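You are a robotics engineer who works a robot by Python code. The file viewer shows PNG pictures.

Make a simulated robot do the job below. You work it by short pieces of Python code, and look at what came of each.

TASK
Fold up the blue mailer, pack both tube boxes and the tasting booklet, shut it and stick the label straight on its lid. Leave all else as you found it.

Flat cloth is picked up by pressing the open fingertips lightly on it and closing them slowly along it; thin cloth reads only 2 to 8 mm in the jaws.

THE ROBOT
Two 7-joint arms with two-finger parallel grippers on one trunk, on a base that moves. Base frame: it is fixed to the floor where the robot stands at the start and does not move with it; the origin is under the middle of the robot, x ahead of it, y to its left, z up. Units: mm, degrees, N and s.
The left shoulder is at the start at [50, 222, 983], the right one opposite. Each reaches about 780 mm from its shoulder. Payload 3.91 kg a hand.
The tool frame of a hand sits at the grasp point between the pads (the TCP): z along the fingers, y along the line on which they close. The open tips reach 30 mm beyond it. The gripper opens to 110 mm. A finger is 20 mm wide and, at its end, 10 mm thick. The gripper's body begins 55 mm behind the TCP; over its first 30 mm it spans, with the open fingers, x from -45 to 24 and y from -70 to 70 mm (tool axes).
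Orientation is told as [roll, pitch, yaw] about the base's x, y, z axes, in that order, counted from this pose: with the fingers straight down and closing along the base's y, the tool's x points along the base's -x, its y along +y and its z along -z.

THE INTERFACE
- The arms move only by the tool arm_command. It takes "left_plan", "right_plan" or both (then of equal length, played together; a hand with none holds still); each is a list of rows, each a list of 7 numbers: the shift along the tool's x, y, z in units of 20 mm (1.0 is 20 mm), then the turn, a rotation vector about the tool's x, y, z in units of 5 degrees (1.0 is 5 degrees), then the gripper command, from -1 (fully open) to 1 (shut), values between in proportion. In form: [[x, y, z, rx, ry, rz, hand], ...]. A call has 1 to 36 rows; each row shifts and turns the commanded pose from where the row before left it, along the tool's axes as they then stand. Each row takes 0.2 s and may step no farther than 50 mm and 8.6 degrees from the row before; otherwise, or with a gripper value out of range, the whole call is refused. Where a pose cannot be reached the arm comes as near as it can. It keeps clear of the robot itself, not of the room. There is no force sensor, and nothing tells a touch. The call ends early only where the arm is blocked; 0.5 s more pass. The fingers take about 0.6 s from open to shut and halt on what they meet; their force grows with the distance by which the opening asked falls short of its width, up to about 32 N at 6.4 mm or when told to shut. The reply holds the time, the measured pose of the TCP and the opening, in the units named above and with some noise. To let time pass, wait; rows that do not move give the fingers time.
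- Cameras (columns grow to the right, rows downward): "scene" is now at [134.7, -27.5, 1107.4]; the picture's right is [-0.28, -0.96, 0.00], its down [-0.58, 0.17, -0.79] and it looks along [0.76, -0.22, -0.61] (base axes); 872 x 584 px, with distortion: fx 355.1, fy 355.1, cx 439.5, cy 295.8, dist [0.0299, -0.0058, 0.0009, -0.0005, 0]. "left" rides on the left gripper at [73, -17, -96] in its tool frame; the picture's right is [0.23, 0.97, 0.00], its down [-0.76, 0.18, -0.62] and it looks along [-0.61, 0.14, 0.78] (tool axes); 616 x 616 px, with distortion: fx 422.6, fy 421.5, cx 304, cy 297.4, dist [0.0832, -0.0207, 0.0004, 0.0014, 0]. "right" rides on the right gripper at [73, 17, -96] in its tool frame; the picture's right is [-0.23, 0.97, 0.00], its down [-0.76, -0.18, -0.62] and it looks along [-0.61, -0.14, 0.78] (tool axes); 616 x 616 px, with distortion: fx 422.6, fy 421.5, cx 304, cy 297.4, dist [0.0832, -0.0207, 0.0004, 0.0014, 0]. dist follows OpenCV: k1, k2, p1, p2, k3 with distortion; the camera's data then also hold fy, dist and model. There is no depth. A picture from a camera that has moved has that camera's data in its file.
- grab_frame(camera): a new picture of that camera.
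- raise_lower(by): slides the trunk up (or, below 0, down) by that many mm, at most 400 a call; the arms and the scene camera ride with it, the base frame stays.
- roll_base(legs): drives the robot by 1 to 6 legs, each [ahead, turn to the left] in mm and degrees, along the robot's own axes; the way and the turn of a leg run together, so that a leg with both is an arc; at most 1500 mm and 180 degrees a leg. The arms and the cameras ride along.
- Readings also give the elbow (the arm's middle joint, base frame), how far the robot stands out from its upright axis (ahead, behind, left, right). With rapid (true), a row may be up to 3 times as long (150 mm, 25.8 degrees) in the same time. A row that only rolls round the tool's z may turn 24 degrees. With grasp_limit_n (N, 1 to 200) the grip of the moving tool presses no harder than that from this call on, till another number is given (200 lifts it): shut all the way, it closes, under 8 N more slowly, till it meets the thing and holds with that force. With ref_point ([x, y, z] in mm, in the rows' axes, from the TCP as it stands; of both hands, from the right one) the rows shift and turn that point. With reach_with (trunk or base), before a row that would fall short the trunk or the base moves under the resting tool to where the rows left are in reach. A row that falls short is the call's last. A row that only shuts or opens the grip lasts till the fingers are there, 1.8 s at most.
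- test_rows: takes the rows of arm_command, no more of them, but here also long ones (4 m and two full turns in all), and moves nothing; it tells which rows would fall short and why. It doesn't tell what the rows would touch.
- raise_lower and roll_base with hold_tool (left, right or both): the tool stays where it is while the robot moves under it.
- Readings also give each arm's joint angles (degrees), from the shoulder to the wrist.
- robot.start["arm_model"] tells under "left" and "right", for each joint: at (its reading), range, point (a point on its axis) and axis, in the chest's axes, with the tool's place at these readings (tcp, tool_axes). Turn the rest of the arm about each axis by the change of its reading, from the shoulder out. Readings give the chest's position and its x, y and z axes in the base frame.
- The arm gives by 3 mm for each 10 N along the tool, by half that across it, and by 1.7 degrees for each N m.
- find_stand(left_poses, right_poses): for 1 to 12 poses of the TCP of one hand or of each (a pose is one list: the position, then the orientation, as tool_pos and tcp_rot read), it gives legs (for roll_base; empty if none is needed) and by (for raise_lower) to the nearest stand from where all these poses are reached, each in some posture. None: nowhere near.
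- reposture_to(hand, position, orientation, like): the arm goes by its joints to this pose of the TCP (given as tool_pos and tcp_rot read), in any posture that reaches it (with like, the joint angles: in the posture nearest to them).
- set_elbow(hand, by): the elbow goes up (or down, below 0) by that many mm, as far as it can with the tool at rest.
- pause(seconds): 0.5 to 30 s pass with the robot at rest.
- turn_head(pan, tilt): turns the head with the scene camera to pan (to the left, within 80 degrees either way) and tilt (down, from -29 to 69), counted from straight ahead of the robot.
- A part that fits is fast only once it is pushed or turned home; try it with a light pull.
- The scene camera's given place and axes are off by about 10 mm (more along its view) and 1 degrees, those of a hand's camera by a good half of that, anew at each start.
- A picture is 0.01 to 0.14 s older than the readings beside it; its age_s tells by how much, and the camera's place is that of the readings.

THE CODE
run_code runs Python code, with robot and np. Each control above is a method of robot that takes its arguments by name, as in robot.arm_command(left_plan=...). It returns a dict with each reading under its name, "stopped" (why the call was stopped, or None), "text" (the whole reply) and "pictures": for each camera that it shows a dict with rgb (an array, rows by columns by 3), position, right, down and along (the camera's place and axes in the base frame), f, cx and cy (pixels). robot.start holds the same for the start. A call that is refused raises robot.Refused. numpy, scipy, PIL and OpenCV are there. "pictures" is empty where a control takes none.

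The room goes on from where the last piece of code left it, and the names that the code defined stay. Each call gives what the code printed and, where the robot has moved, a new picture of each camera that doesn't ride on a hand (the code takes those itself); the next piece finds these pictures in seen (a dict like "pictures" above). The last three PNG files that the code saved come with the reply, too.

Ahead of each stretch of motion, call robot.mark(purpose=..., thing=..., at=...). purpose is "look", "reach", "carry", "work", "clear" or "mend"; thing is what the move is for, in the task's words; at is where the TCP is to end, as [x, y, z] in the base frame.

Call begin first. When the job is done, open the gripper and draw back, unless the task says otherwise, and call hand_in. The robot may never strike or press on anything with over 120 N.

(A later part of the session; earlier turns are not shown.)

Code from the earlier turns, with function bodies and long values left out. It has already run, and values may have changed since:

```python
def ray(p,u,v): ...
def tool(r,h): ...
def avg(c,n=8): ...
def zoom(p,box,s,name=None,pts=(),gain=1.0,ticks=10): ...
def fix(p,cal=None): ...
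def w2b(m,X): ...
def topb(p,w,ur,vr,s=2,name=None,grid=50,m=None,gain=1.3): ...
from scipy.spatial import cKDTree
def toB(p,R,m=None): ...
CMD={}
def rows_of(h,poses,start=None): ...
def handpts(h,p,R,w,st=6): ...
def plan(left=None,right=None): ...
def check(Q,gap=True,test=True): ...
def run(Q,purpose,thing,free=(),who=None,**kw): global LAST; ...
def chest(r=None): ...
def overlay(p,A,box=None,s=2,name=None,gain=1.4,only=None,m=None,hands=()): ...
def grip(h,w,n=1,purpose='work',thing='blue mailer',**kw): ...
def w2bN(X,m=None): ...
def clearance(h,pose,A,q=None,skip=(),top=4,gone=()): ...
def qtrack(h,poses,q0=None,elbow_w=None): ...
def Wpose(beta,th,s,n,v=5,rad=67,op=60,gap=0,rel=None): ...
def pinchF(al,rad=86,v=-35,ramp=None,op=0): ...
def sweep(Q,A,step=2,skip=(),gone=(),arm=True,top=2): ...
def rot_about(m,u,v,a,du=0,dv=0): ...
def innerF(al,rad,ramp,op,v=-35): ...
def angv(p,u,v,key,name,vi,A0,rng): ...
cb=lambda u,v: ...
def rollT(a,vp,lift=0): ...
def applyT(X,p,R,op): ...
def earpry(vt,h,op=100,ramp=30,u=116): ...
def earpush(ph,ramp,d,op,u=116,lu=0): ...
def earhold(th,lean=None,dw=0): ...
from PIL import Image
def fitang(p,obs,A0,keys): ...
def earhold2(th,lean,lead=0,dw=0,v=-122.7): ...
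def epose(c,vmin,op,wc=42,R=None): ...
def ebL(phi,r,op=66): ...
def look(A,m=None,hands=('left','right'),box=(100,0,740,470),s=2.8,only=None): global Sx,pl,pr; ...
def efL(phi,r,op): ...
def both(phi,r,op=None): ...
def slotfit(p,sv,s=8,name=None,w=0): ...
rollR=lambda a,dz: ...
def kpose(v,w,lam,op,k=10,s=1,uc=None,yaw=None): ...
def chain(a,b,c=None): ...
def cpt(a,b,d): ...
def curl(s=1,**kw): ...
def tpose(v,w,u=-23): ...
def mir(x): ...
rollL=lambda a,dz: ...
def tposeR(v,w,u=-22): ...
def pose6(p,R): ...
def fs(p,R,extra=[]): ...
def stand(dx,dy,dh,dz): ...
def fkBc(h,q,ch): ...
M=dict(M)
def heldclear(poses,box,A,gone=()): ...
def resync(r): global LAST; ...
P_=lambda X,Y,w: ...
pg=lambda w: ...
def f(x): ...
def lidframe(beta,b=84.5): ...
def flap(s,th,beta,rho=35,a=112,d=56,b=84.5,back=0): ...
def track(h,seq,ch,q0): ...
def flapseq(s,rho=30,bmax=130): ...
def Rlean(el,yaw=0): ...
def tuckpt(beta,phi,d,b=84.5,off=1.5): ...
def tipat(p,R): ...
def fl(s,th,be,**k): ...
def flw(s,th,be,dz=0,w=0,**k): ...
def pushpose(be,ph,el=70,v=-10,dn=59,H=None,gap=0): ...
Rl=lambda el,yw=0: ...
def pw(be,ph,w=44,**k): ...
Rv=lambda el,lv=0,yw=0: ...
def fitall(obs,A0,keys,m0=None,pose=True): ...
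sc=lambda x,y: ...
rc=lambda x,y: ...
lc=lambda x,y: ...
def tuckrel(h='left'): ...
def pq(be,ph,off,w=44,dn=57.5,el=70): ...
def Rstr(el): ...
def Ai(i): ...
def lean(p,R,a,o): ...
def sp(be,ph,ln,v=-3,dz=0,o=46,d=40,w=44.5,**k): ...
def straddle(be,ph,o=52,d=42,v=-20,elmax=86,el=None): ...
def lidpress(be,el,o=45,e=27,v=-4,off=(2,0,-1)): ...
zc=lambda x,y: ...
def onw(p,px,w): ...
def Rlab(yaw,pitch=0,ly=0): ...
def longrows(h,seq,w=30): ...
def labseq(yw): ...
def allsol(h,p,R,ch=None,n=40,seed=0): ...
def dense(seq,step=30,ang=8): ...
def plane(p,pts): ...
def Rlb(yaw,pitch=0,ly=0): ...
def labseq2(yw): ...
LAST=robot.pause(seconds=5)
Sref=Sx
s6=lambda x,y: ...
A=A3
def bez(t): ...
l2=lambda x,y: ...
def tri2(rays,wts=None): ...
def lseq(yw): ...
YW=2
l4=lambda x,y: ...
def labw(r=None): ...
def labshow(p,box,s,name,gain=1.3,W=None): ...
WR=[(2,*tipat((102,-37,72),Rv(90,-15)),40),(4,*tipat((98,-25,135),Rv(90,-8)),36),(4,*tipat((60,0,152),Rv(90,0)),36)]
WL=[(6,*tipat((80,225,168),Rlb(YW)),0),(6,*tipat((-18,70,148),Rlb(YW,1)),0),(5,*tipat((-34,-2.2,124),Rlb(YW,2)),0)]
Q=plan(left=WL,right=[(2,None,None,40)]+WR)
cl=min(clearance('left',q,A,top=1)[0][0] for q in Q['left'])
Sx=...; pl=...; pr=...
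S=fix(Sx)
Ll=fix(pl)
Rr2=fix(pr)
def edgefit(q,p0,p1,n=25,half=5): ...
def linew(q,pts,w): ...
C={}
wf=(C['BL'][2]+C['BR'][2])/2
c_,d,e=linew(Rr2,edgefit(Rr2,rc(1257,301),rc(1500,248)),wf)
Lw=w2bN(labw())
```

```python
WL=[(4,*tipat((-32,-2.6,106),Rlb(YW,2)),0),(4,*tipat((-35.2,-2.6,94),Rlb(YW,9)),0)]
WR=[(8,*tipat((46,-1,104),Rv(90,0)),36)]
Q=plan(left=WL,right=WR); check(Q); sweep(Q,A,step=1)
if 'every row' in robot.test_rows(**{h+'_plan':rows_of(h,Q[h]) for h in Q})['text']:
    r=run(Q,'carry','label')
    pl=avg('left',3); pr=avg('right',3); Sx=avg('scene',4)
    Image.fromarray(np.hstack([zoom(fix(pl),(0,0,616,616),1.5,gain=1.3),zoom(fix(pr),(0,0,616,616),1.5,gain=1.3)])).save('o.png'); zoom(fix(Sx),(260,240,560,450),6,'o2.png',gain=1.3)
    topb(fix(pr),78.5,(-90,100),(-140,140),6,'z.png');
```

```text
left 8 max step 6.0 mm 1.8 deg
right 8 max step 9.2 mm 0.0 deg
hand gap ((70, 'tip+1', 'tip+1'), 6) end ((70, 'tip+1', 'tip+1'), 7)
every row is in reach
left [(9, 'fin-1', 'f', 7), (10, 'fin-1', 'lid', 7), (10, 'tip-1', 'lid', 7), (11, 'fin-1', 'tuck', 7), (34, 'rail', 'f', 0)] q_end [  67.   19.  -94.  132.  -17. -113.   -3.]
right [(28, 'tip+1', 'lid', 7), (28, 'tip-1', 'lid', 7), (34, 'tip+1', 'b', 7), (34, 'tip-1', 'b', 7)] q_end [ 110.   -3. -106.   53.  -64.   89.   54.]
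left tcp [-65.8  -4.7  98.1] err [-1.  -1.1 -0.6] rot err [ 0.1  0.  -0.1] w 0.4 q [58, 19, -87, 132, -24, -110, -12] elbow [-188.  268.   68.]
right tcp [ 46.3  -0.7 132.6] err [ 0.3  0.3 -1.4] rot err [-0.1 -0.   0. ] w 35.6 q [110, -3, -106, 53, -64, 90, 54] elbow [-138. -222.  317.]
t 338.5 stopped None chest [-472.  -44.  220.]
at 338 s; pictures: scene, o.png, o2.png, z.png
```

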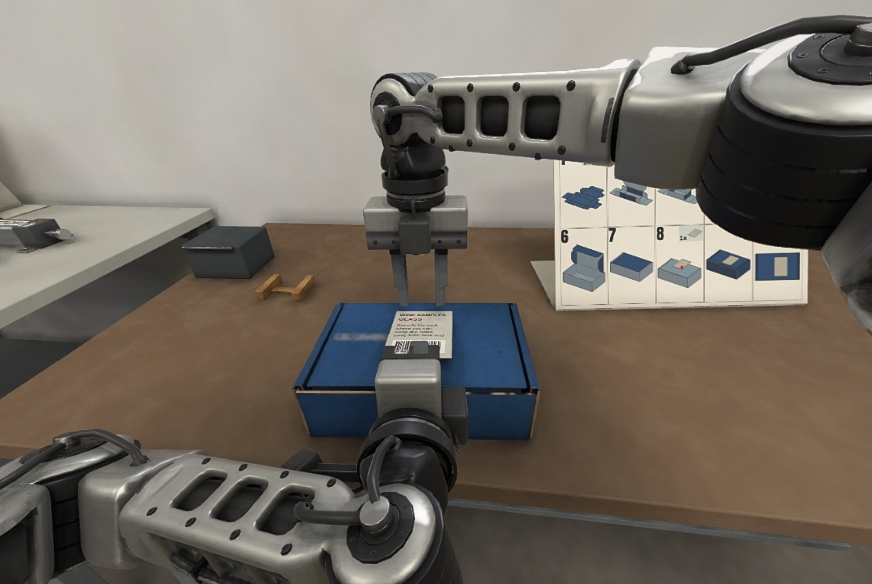

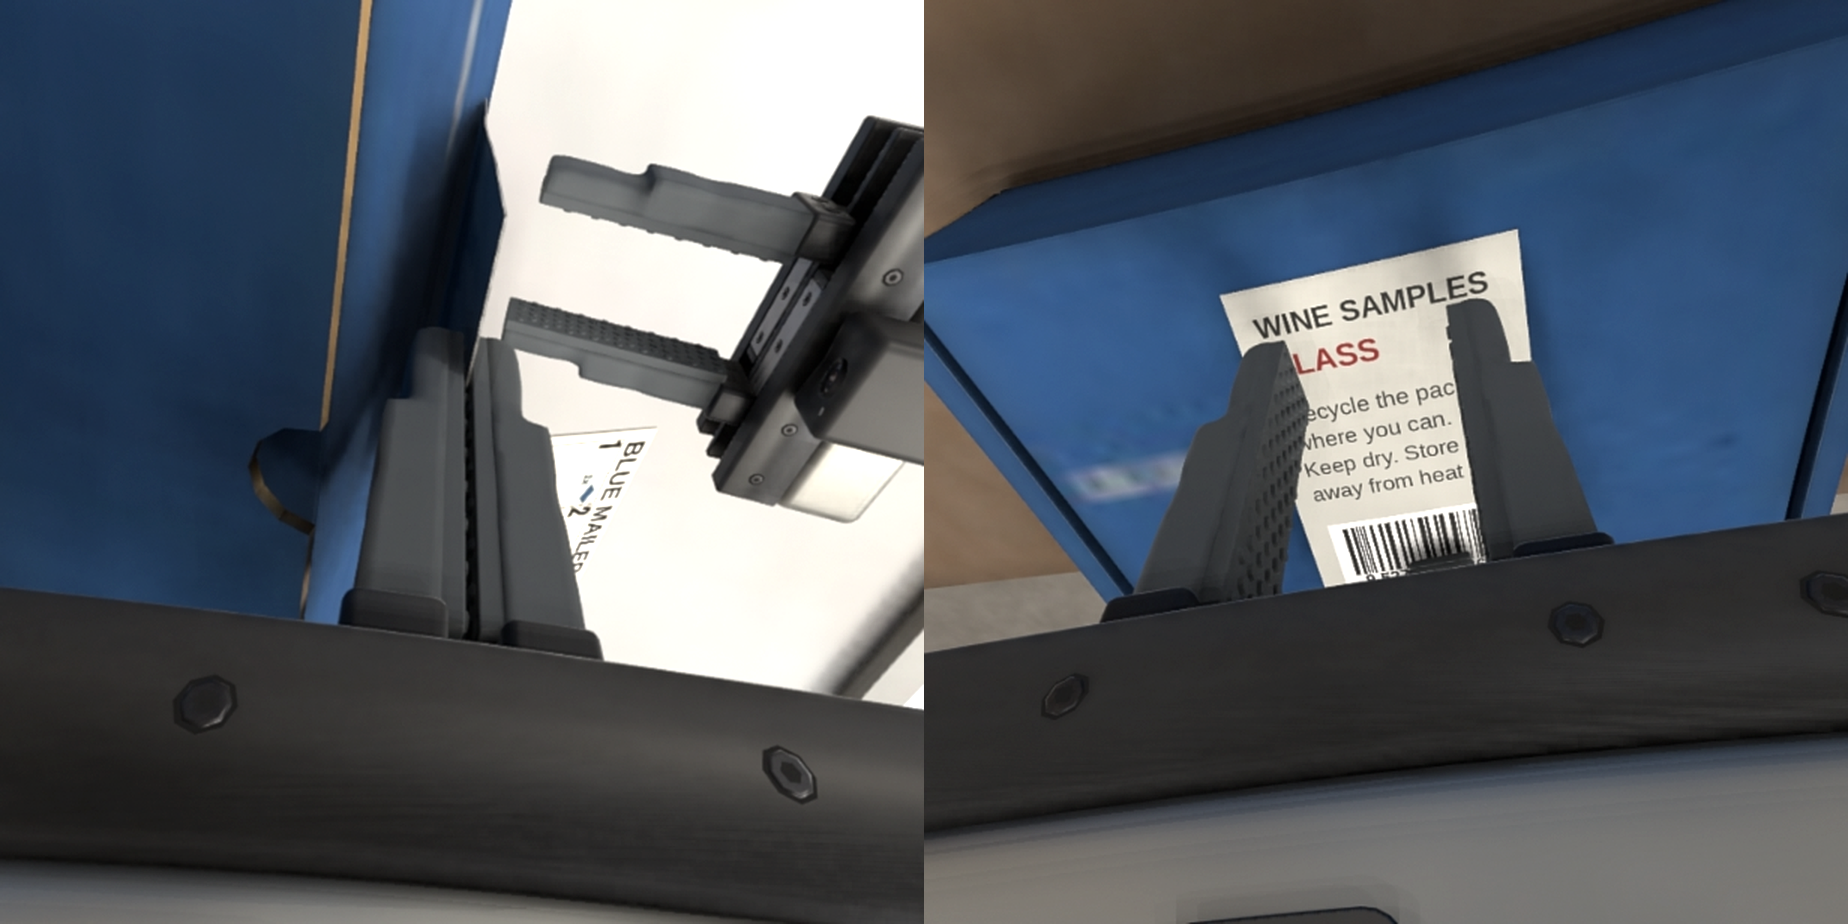

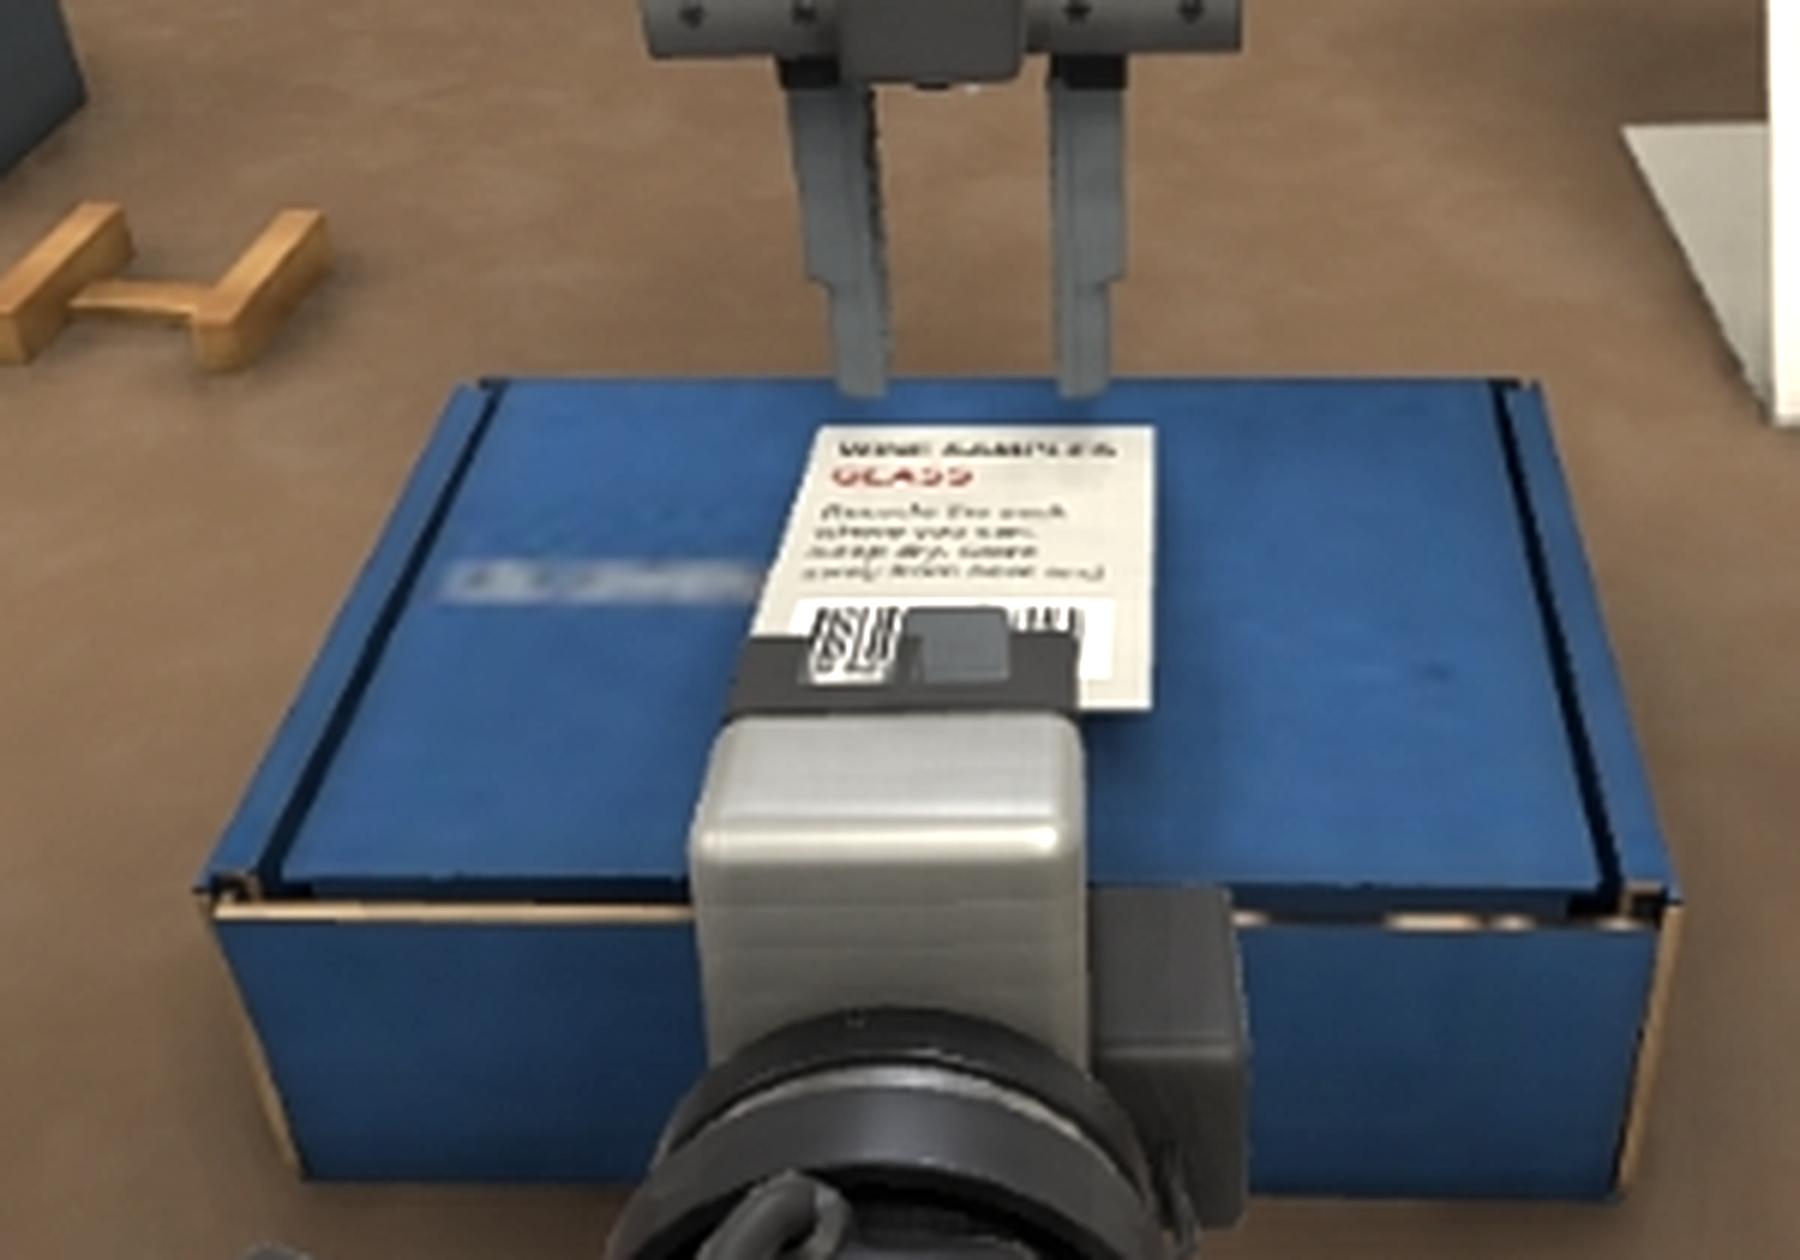

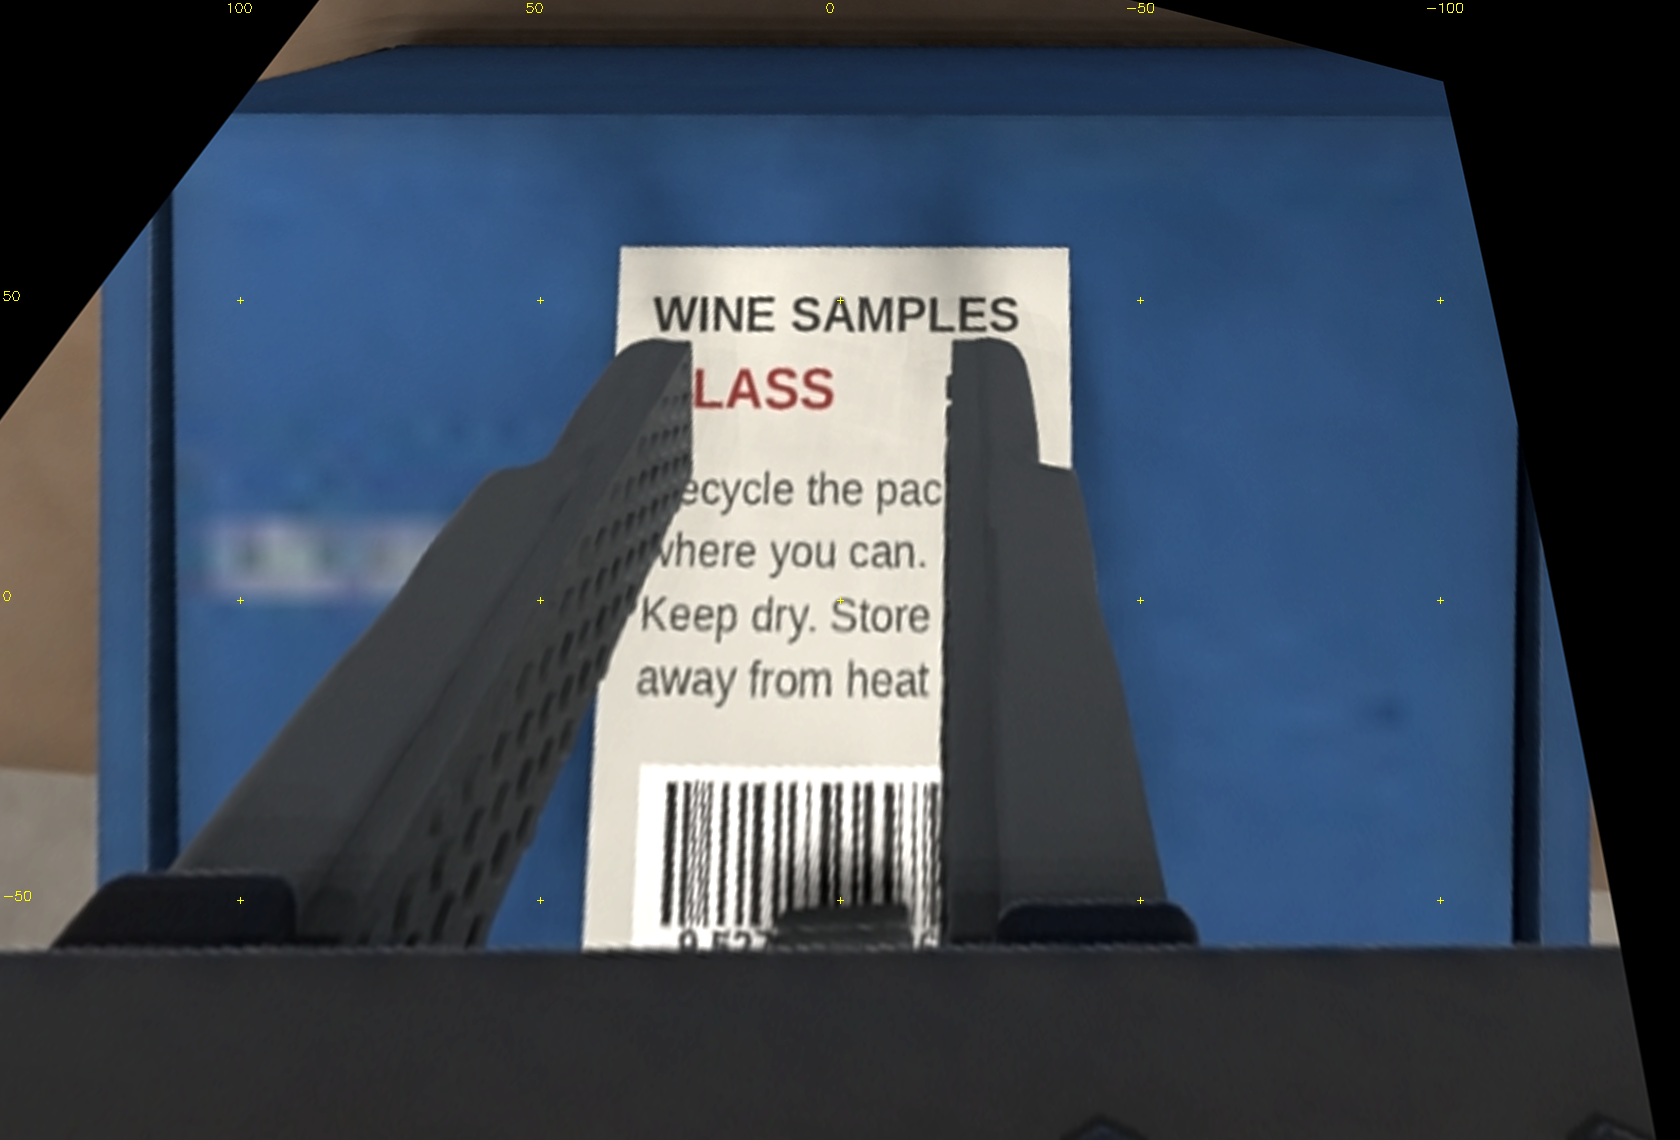

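```python
Q=plan(right=[(2,*tipat((45.5,-1.2,82),Rv(90,0)),36),(2,*tipat((45.5,-1.2,72.5),Rv(90,0)),36),(2,None,None,36)]); check(Q)
r=run(Q,'work','label')
def pics(top=77):
    global pl,pr,Sx
    pl=avg('left',3); pr=avg('right',3); Sx=avg('scene',4)
    Image.fromarray(np.hstack([zoom(fix(pl),(0,0,616,616),1.5,gain=1.3),zoom(fix(pr),(0,0,616,616),1.5,gain=1.3)])).save('o.png'); zoom(fix(Sx),(260,240,560,450),6,'o2.png',gain=1.3)
pics()
WLr=[(3,*tipat((-62,-3.5,100),Rlb(YW-1,9)),9),(3,*tipat((-72,55,122),Rlb(-12,12)),20),(5,*tipat((-60,200,140),Rlb(-18,15)),40)]
w0=CMD['left'][2]; CMD['left'][2]=8; Q=plan(left=WLr); check(Q); sweep(Q,A,step=1); print([(q.round().astype(int).tolist(),round(e)) for q,e in qtrack('left',Q['left'])[2::2]]); CMD['left'][2]=w0
```

```text
right 6 max step 12.7 mm 0.0 deg
hand gap ((66, 'tip+1', 'bump'), 3) end ((66, 'tip+1', 'bump'), 5)
every row is in reach
left tcp [-65.6  -4.8  98.4] err [-0.8 -1.1 -0.3] rot err [ 0.1 -0.2 -0. ] w 0.4 q [58, 19, -87, 132, -24, -110, -12] elbow [-189.  268.   67.]
right tcp [ 45.7  -2.9 110.4] err [ 0.2 -1.7  7.9] rot err [ 0.  -0.3  0.1] w 35.6 q [108, -2, -107, 55, -65, 86, 55] elbow [-132. -230.  309.]
t 339.7 stopped None chest [-474.  -45.  220.]
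left 11 max step 39.1 mm 4.4 deg
hand gap ((65, 'tip+1', 'bump'), 0) end ((157, 'tip+1', 'body'), 10)
left hand would fall short: row 5, 6, 7, 8, 9, 10, 11 (row 5: joint 4 at its end (1 is at the shoulder); short by 19.0 mm and 3.0 degrees; the last pose is in reach with the trunk moved by 100.0 mm; with reach_with the robot looks for a place from which the rows are in reach)
left [(-94, 'elbow', 'table', 6), (-89, 'upper', 'table', 6), (-79, 'fore', 'table', 6), (5, 'fin-1', 'f', 0), (7, 'fin-1', 'lid', 0), (7, 'fin-1', 'tuck', 0), (7, 'tip-1', 'lid', 0), (10, 'tip-1', 'f', 1)] q_end [-23.  66.  26. 143.  51. -36. -59.]
[([55, 18, -87, 137, -27, -114, -16], 0), ([47, 27, -76, 143, -25, -102, -23], 20), ([12, 27, -37, 143, -20, -65, -46], 61), ([-7, 70, 4, 143, 35, -34, -44], 46), ([-23, 66, 26, 143, 51, -36, -59], 24)]
at 340 s; pictures: scene, o.png, o2.png
```

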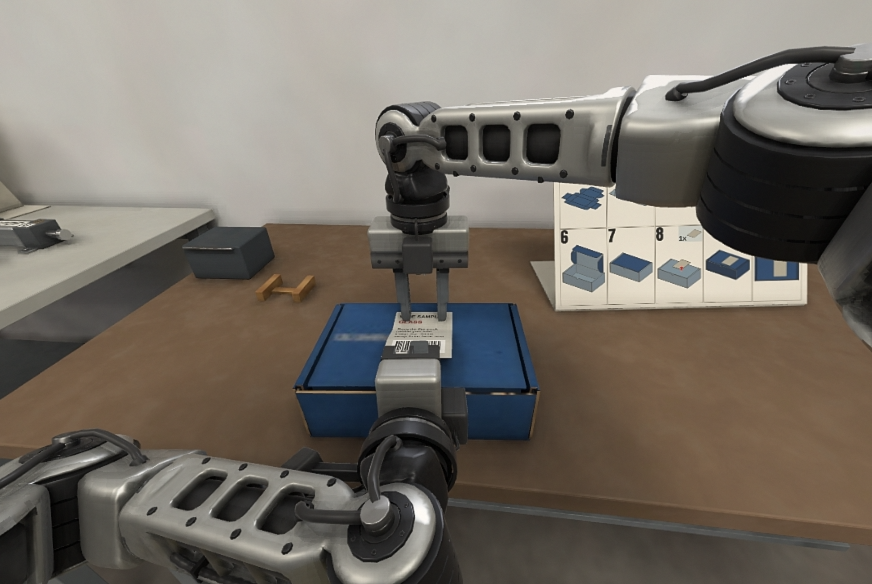

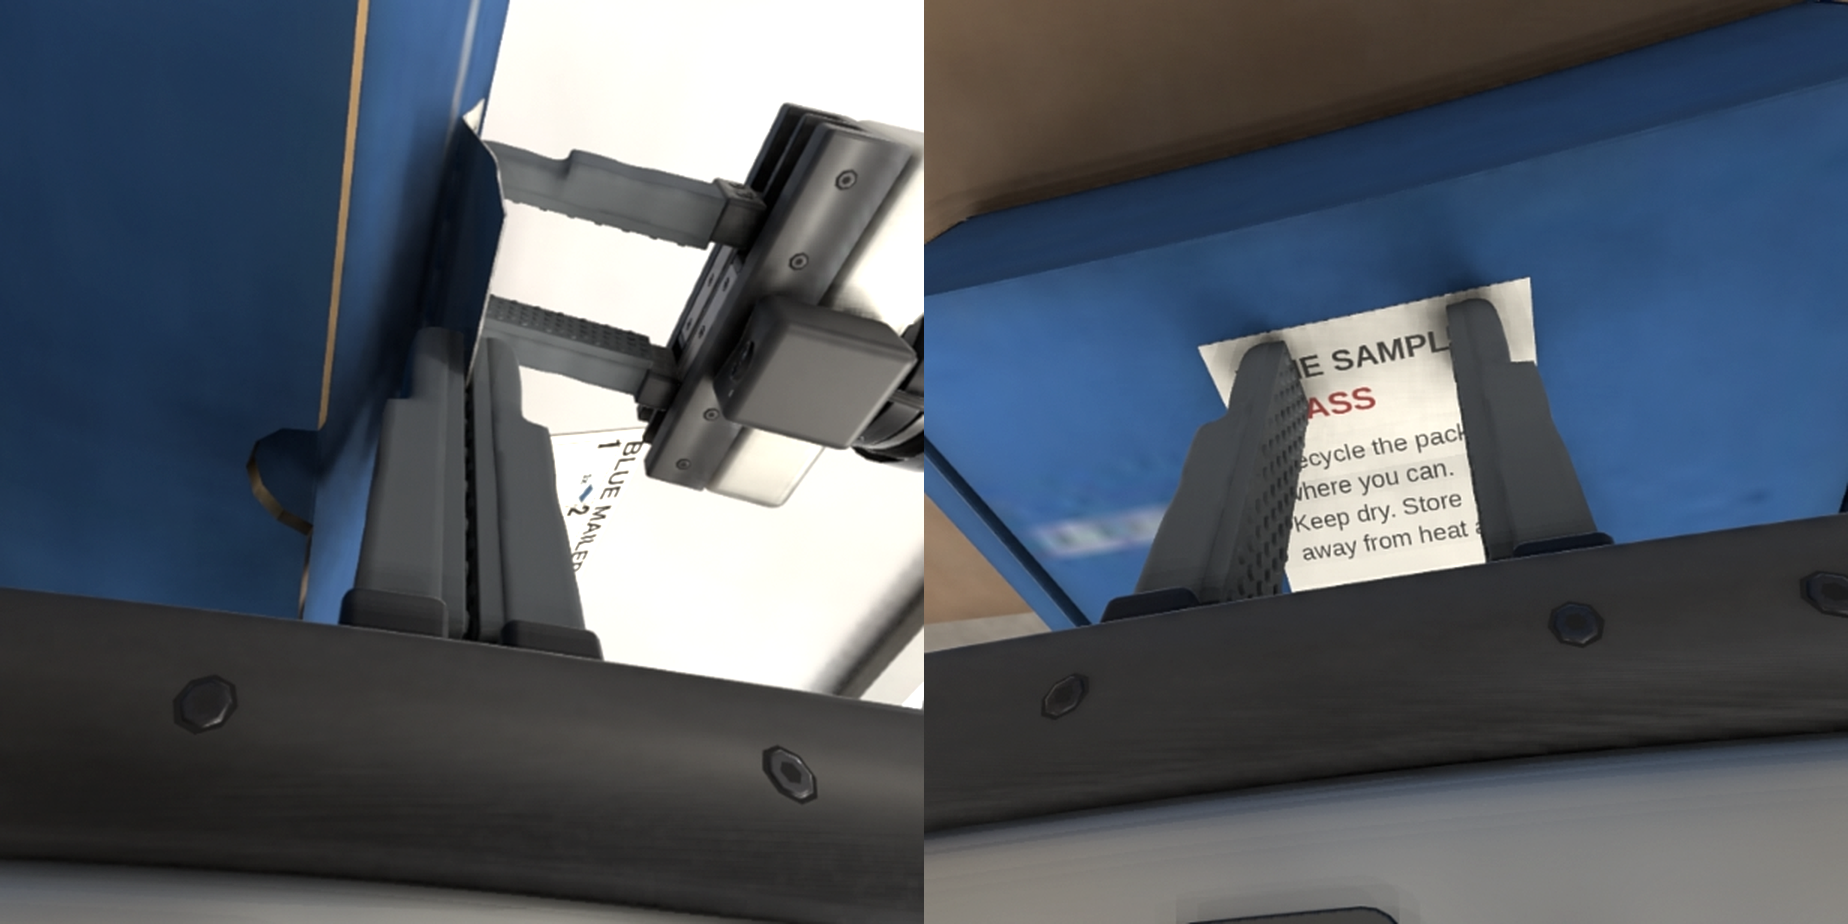

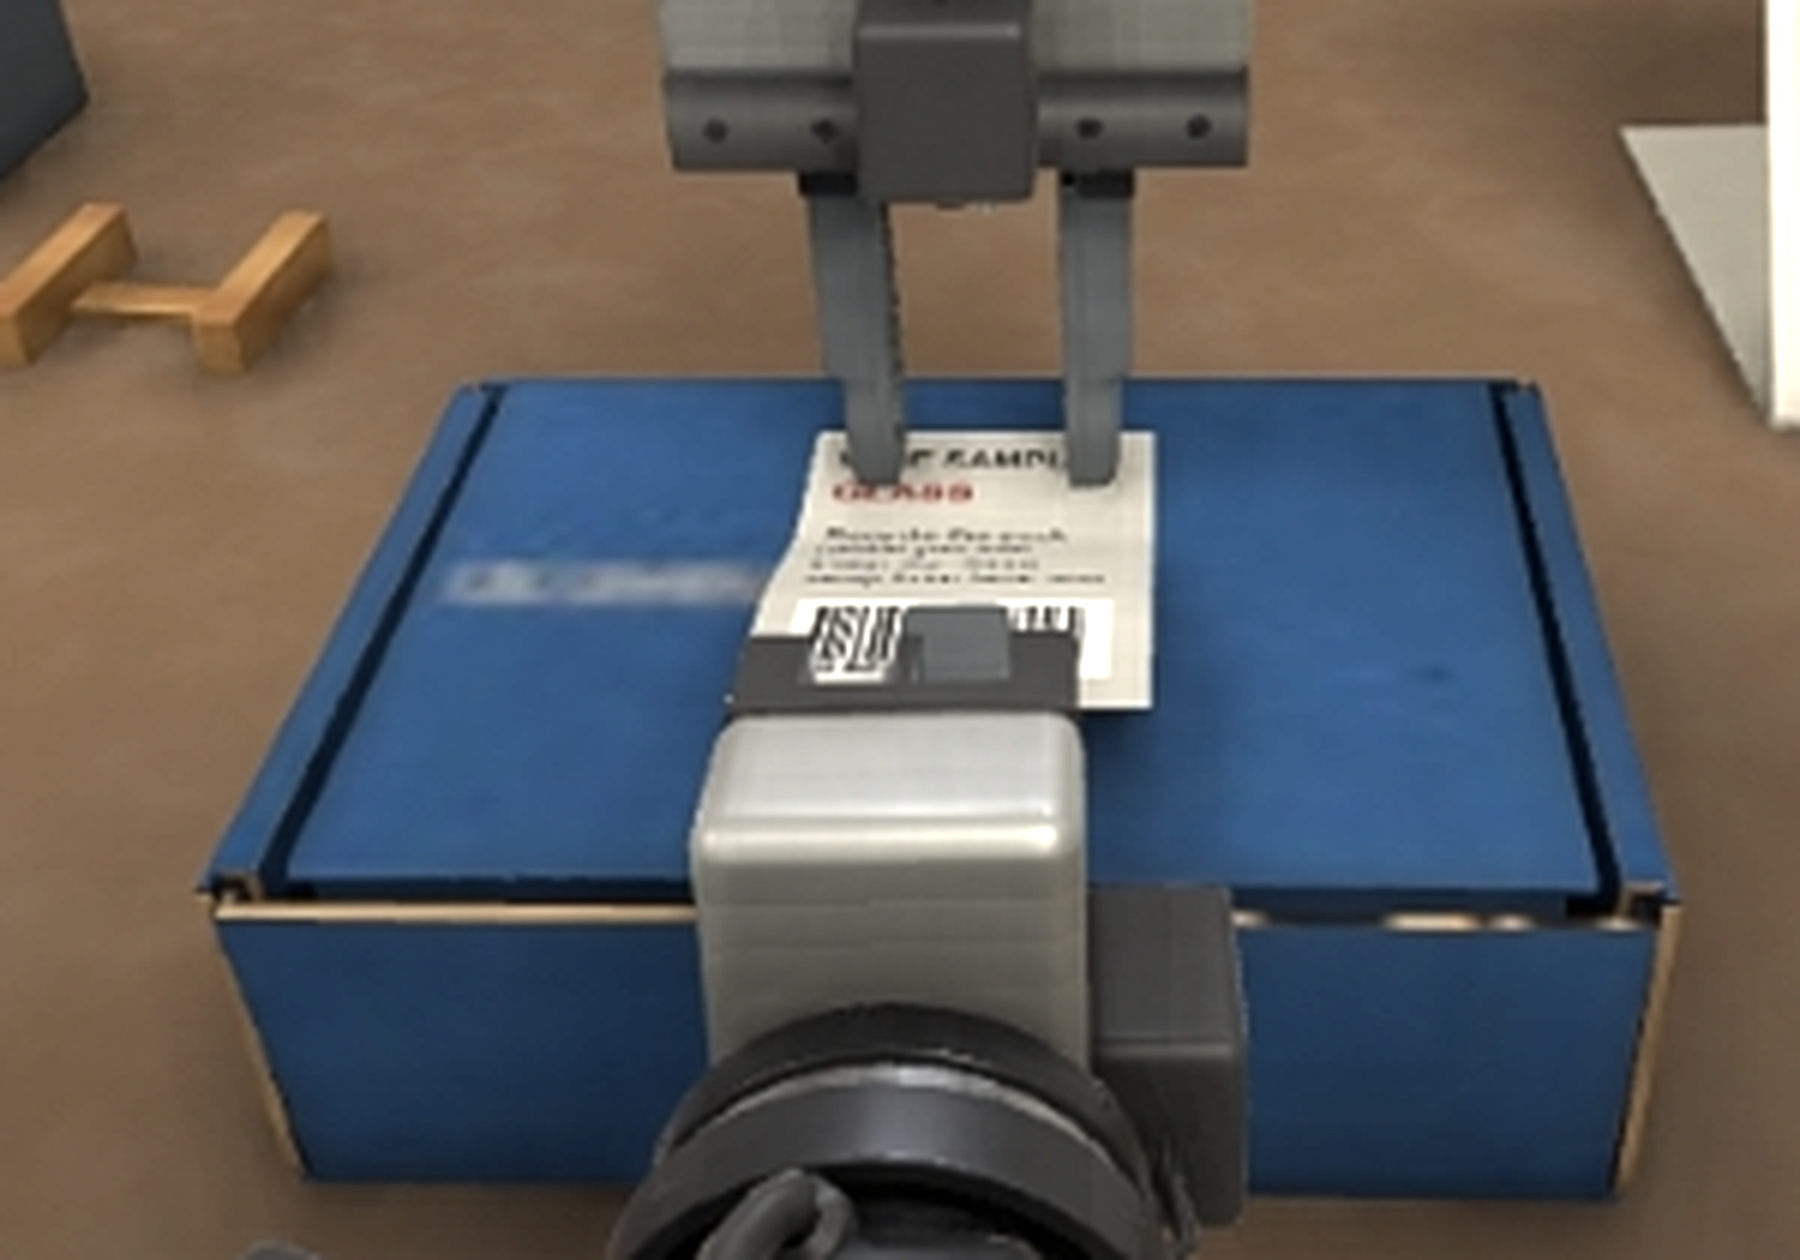

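```python
WLr=[(3,*tipat((-61,-3.5,99.5),Rlb(YW,9)),9),(3,*tipat((-48,16,126),Rlb(YW+2,4)),12),(3,*tipat((-12,78,150),Rlb(YW,1)),24),(5,*tipat((62,225,168),Rlb(YW,2)),40)]
w0=CMD['left'][2]; CMD['left'][2]=9; Q=plan(left=WLr); check(Q); sweep(Q,A,step=1); print([(q.round().astype(int).tolist(),round(e),fkBc('left',q,chest())[3].round().tolist()) for q,e in qtrack('left',Q['left'])[2::3]]); CMD['left'][2]=w0
# table edge near the left elbow
S=fix(Sx); print([onw(fix(Sref),p,-2).round() for p in[(60,452),(200,470),(400,485)]])
```

```text
left 14 max step 43.3 mm 1.8 deg
hand gap ((29, 'tip+1', 'bump'), 7) end ((131, 'bump', 'body'), 13)
every row is in reach
left [(-6, 'elbow', 'table', 2), (-1, 'upper', 'table', 2), (5, 'fin-1', 'f', 0), (6, 'fin-1', 'tuck', 0), (7, 'fin-1', 'lid', 0), (7, 'tip-1', 'lid', 0), (9, 'fore', 'table', 2), (10, 'tip-1', 'f', 1)] q_end [ 60.  69. -67. 131.  -7. -61.  -5.]
[([53, 17, -85, 136, -29, -114, -18], 0, [-199.0, 252.0, 47.0]), ([56, 20, -84, 137, -31, -113, -18], 0, [-195.0, 268.0, 60.0]), ([57, 38, -77, 141, -23, -97, -14], 0, [-225.0, 352.0, 91.0]), ([59, 62, -69, 136, -10, -71, -6], 0, [-301.0, 437.0, 147.0])]
[array([-98., 396.,  -2.]), array([-119.,  227.,   -2.]), array([-133.,   13.,   -2.])]
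at 340 s; pictures: scene
```

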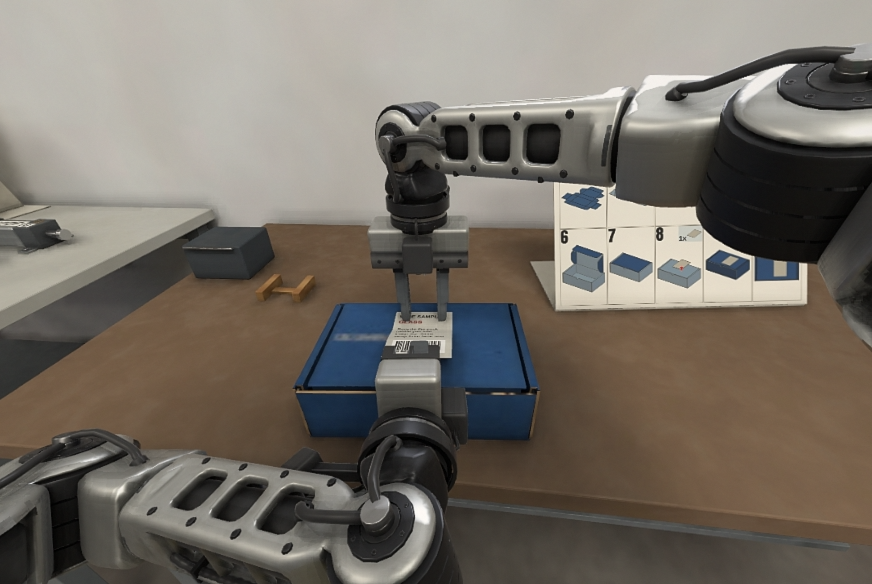

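```python
r=grip('left',9,1,'clear','label')
if r['left_grip_width']>6:
    r=run(plan(left=WLr[:1]),'clear','label')
pics()
```

```text
left tcp [-65.7  -5.1  98.5] err [-0.9 -1.5 -0.2] rot err [ 0.1 -0.3 -0. ] w 8.1 q [58, 19, -87, 132, -24, -110, -12] elbow [-189.  268.   67.]
right tcp [ 45.7  -2.8 110.3] err [ 0.2 -1.6  7.8] rot err [ 0.  -0.3  0. ] w 35.6 q [108, -2, -107, 55, -65, 86, 55] elbow [-132. -230.  309.]
t 341.0 stopped None chest [-474.  -45.  220.]
left tcp [-90.7  -7.4 103.3] err [-0.1 -2.8 -0.9] rot err [ 0.1 -0.2 -0. ] w 8.1 q [51, 16, -84, 135, -31, -113, -20] elbow [-203.  250.   37.]
right tcp [ 45.7  -2.8 110.3] err [ 0.2 -1.6  7.8] rot err [ 0.  -0.3  0. ] w 35.6 q [108, -2, -107, 55, -65, 86, 55] elbow [-132. -230.  309.]
t 341.9 stopped None chest [-474.  -45.  220.]
at 342 s; pictures: scene, o.png, o2.png
```

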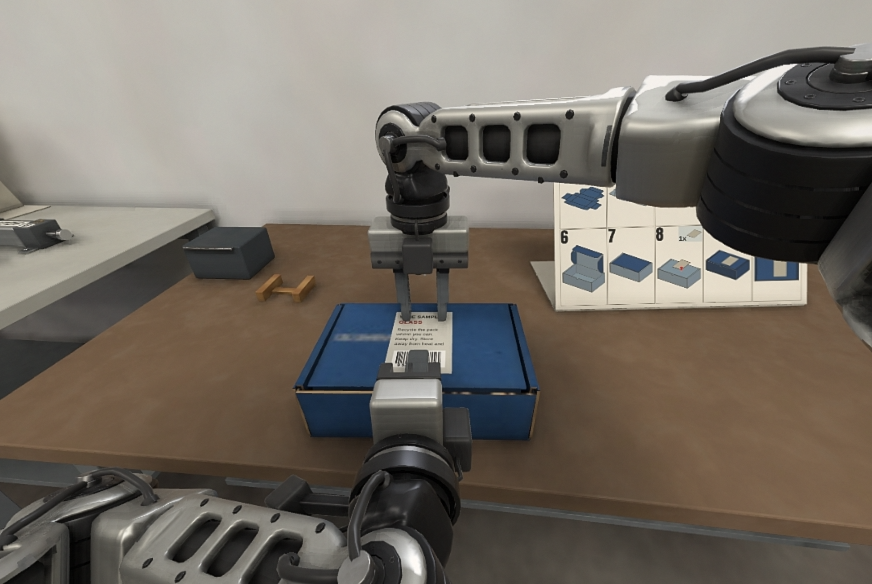

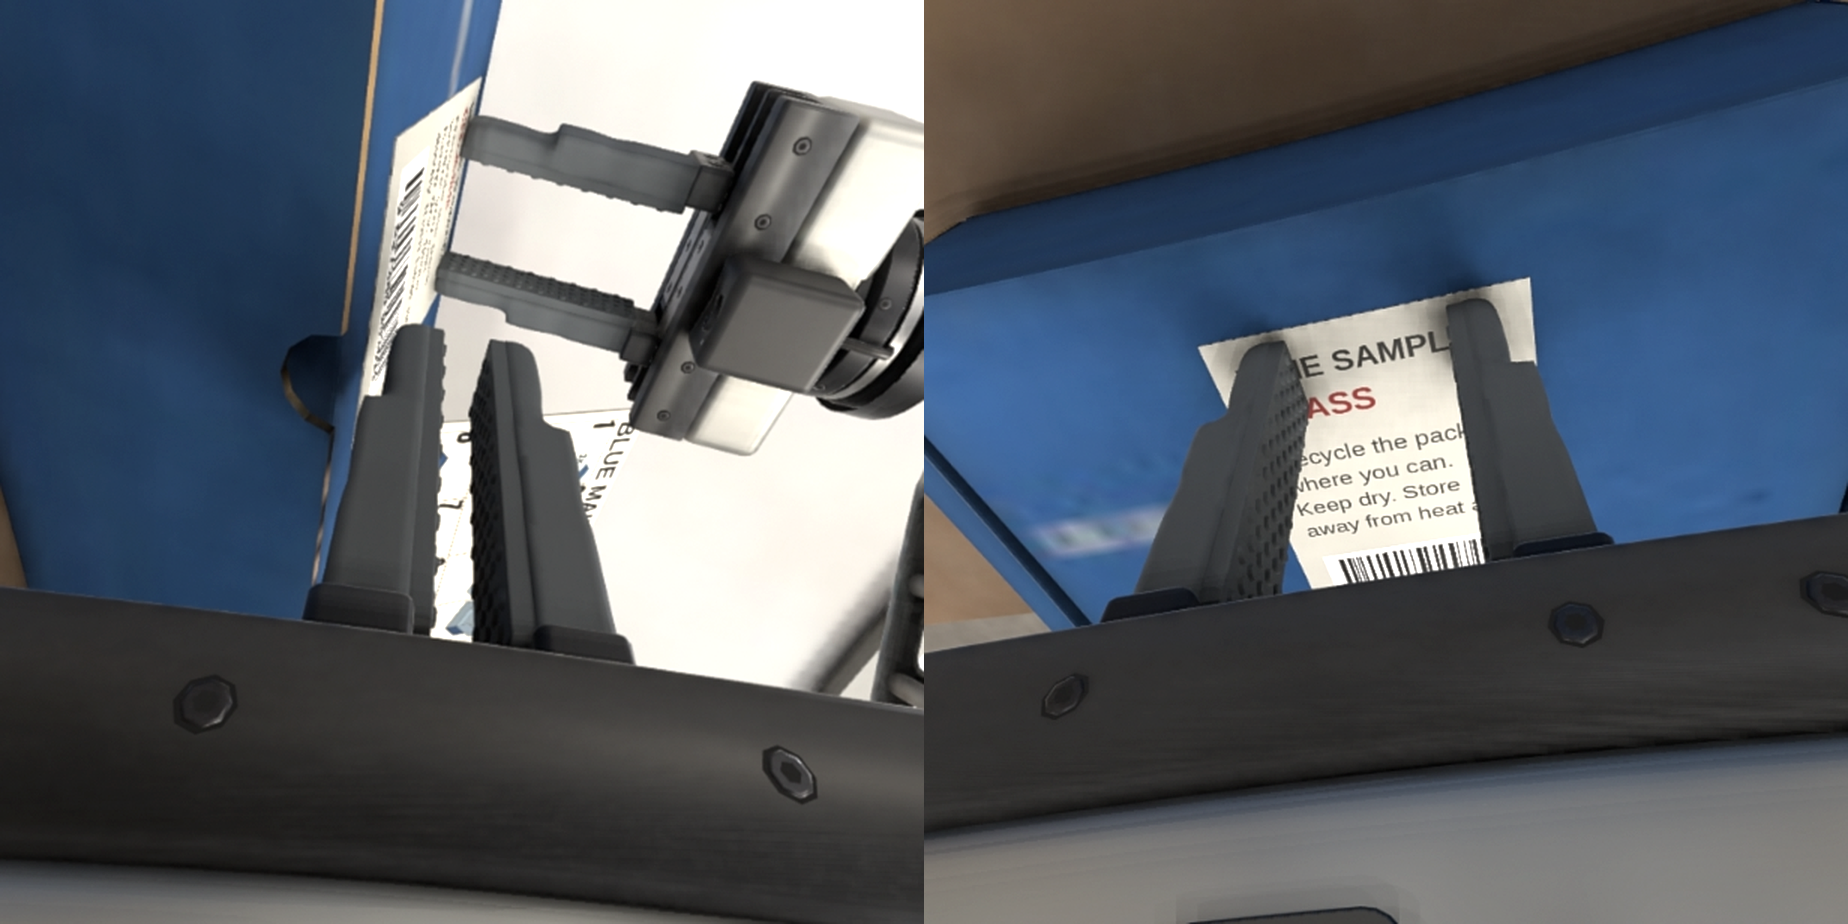

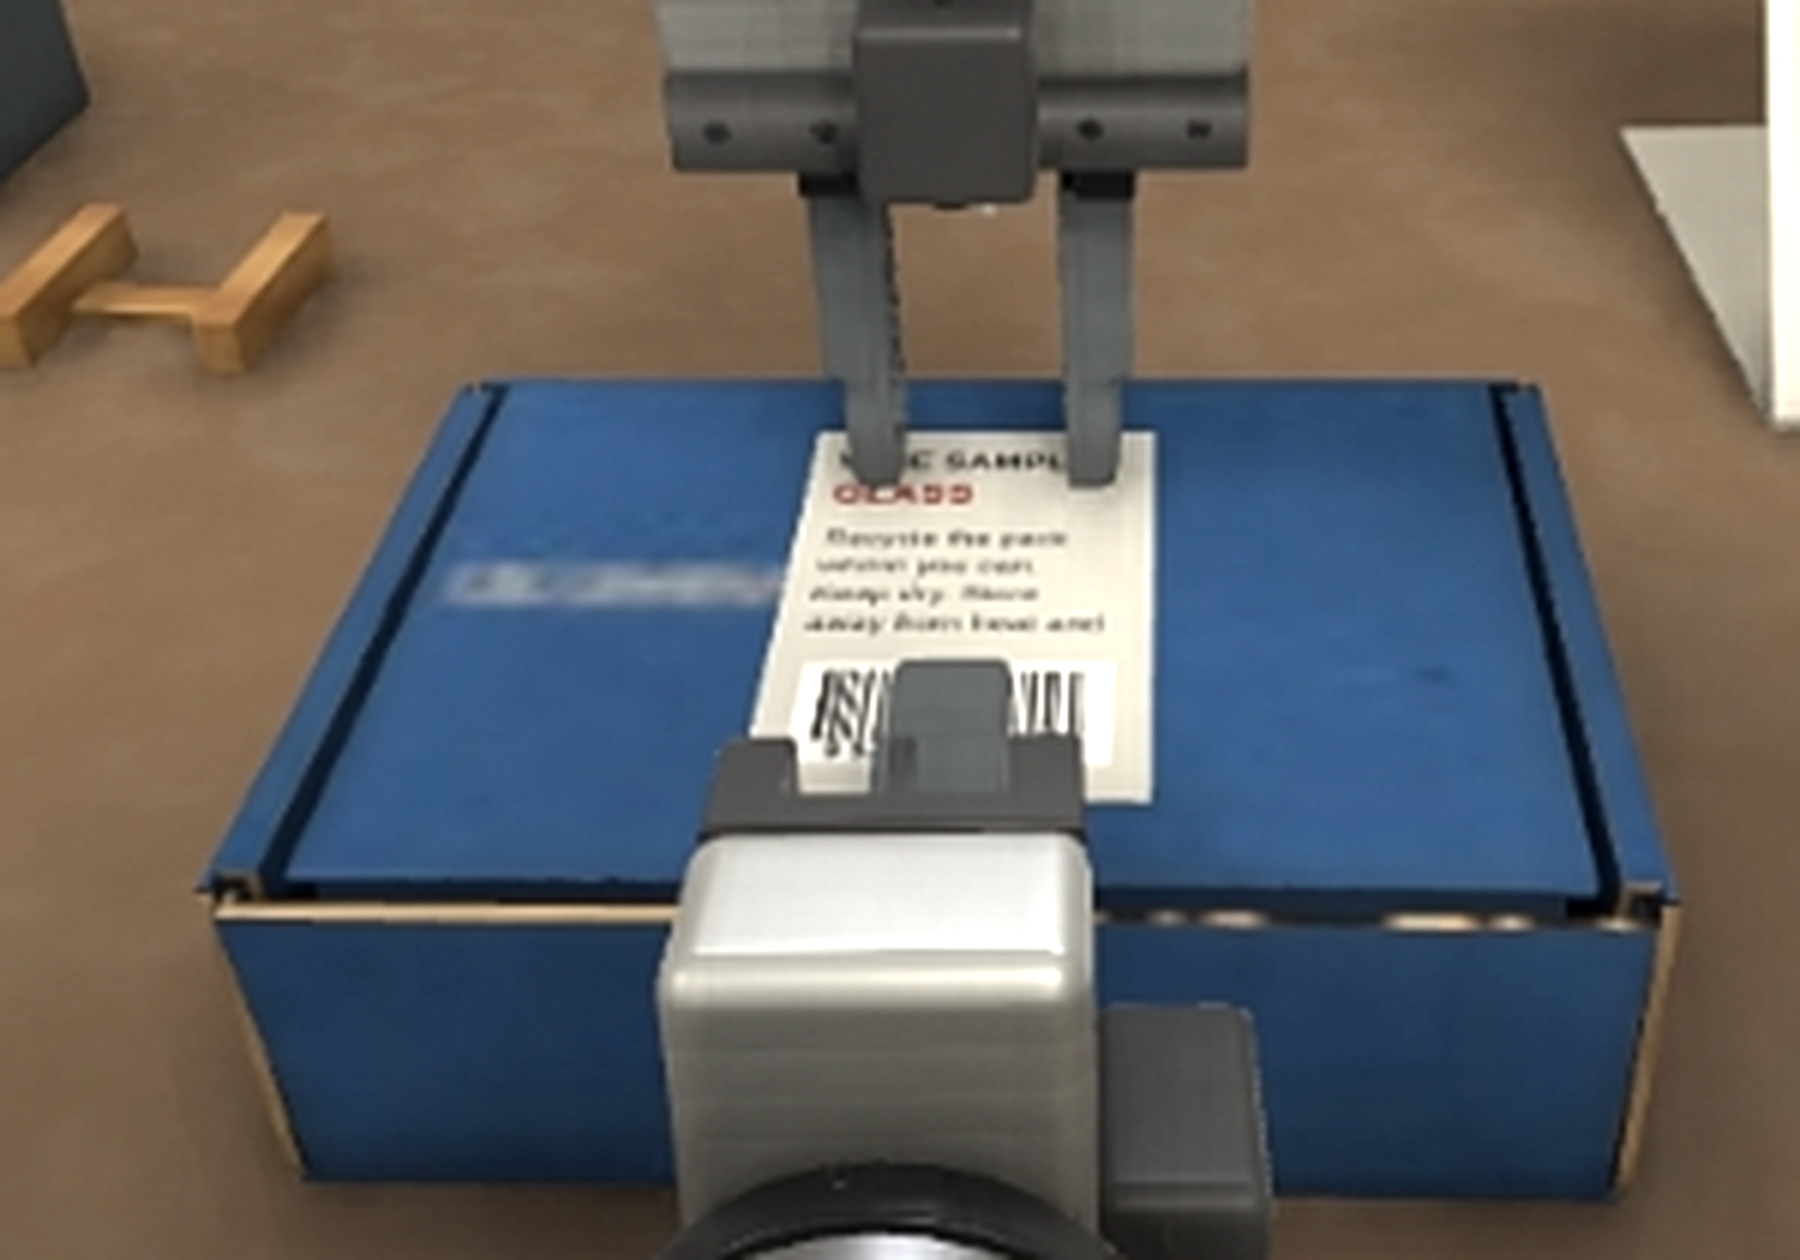

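```python
Ql=plan(left=WLr[1:]); check(Ql)
r=run(Ql,'clear','label')
if not r['stopped']:
    Rd=Rv(90,0); WR=[]; u0=45.5
    for u,wz in((17,73.5),(-12,72),(-42,70)):
        WR+=[(1,*tipat((u0,-0.5,85),Rd),36),(1,*tipat(((u0+u)/2,-0.5,89),Rd),36),(1,*tipat((u,-0.5,85),Rd),36),(2,*tipat((u,-0.5,wz),Rd),36),(2,None,None,36)]; u0=u
    Q=plan(right=WR); check(Q)
    r=run(Q,'work','label')
pics()
```

```text
left 11 max step 43.3 mm 1.8 deg
hand gap ((29, 'tip+1', 'bump'), 4) end ((131, 'bump', 'body'), 10)
every row is in reach
left tcp [ 33.  224.  169.8] err [1.  0.1 0.8] rot err [0.1 0.  0. ] w 40.4 q [43, 64, -47, 131, -5, -59, -15] elbow [-329.  443.  124.]
right tcp [ 45.7  -2.8 110.3] err [ 0.2 -1.6  7.8] rot err [ 0.  -0.3  0. ] w 35.6 q [108, -2, -107, 55, -65, 86, 55] elbow [-132. -230.  309.]
t 344.9 stopped None chest [-474.  -45.  220.]
right 21 max step 15.5 mm 0.0 deg
hand gap ((122, 'bump', 'body'), 16) end ((122, 'bump', 'body'), 20)
every row is in reach
left tcp [ 33.3 225.1 169.5] err [1.2 1.1 0.5] rot err [0.1 0.  0. ] w 40.4 q [43, 64, -47, 131, -6, -59, -15] elbow [-328.  442.  124.]
right tcp [-41.7  -1.1 106.5] err [ 0.3 -0.6  6.5] rot err [ 0.2 -0.2  0. ] w 35.6 q [114, 6, -107, 83, -64, 80, 73] elbow [-144. -270.  338.]
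t 349.2 stopped None chest [-474.  -45.  221.]
at 349 s; pictures: scene, o.png, o2.png
```

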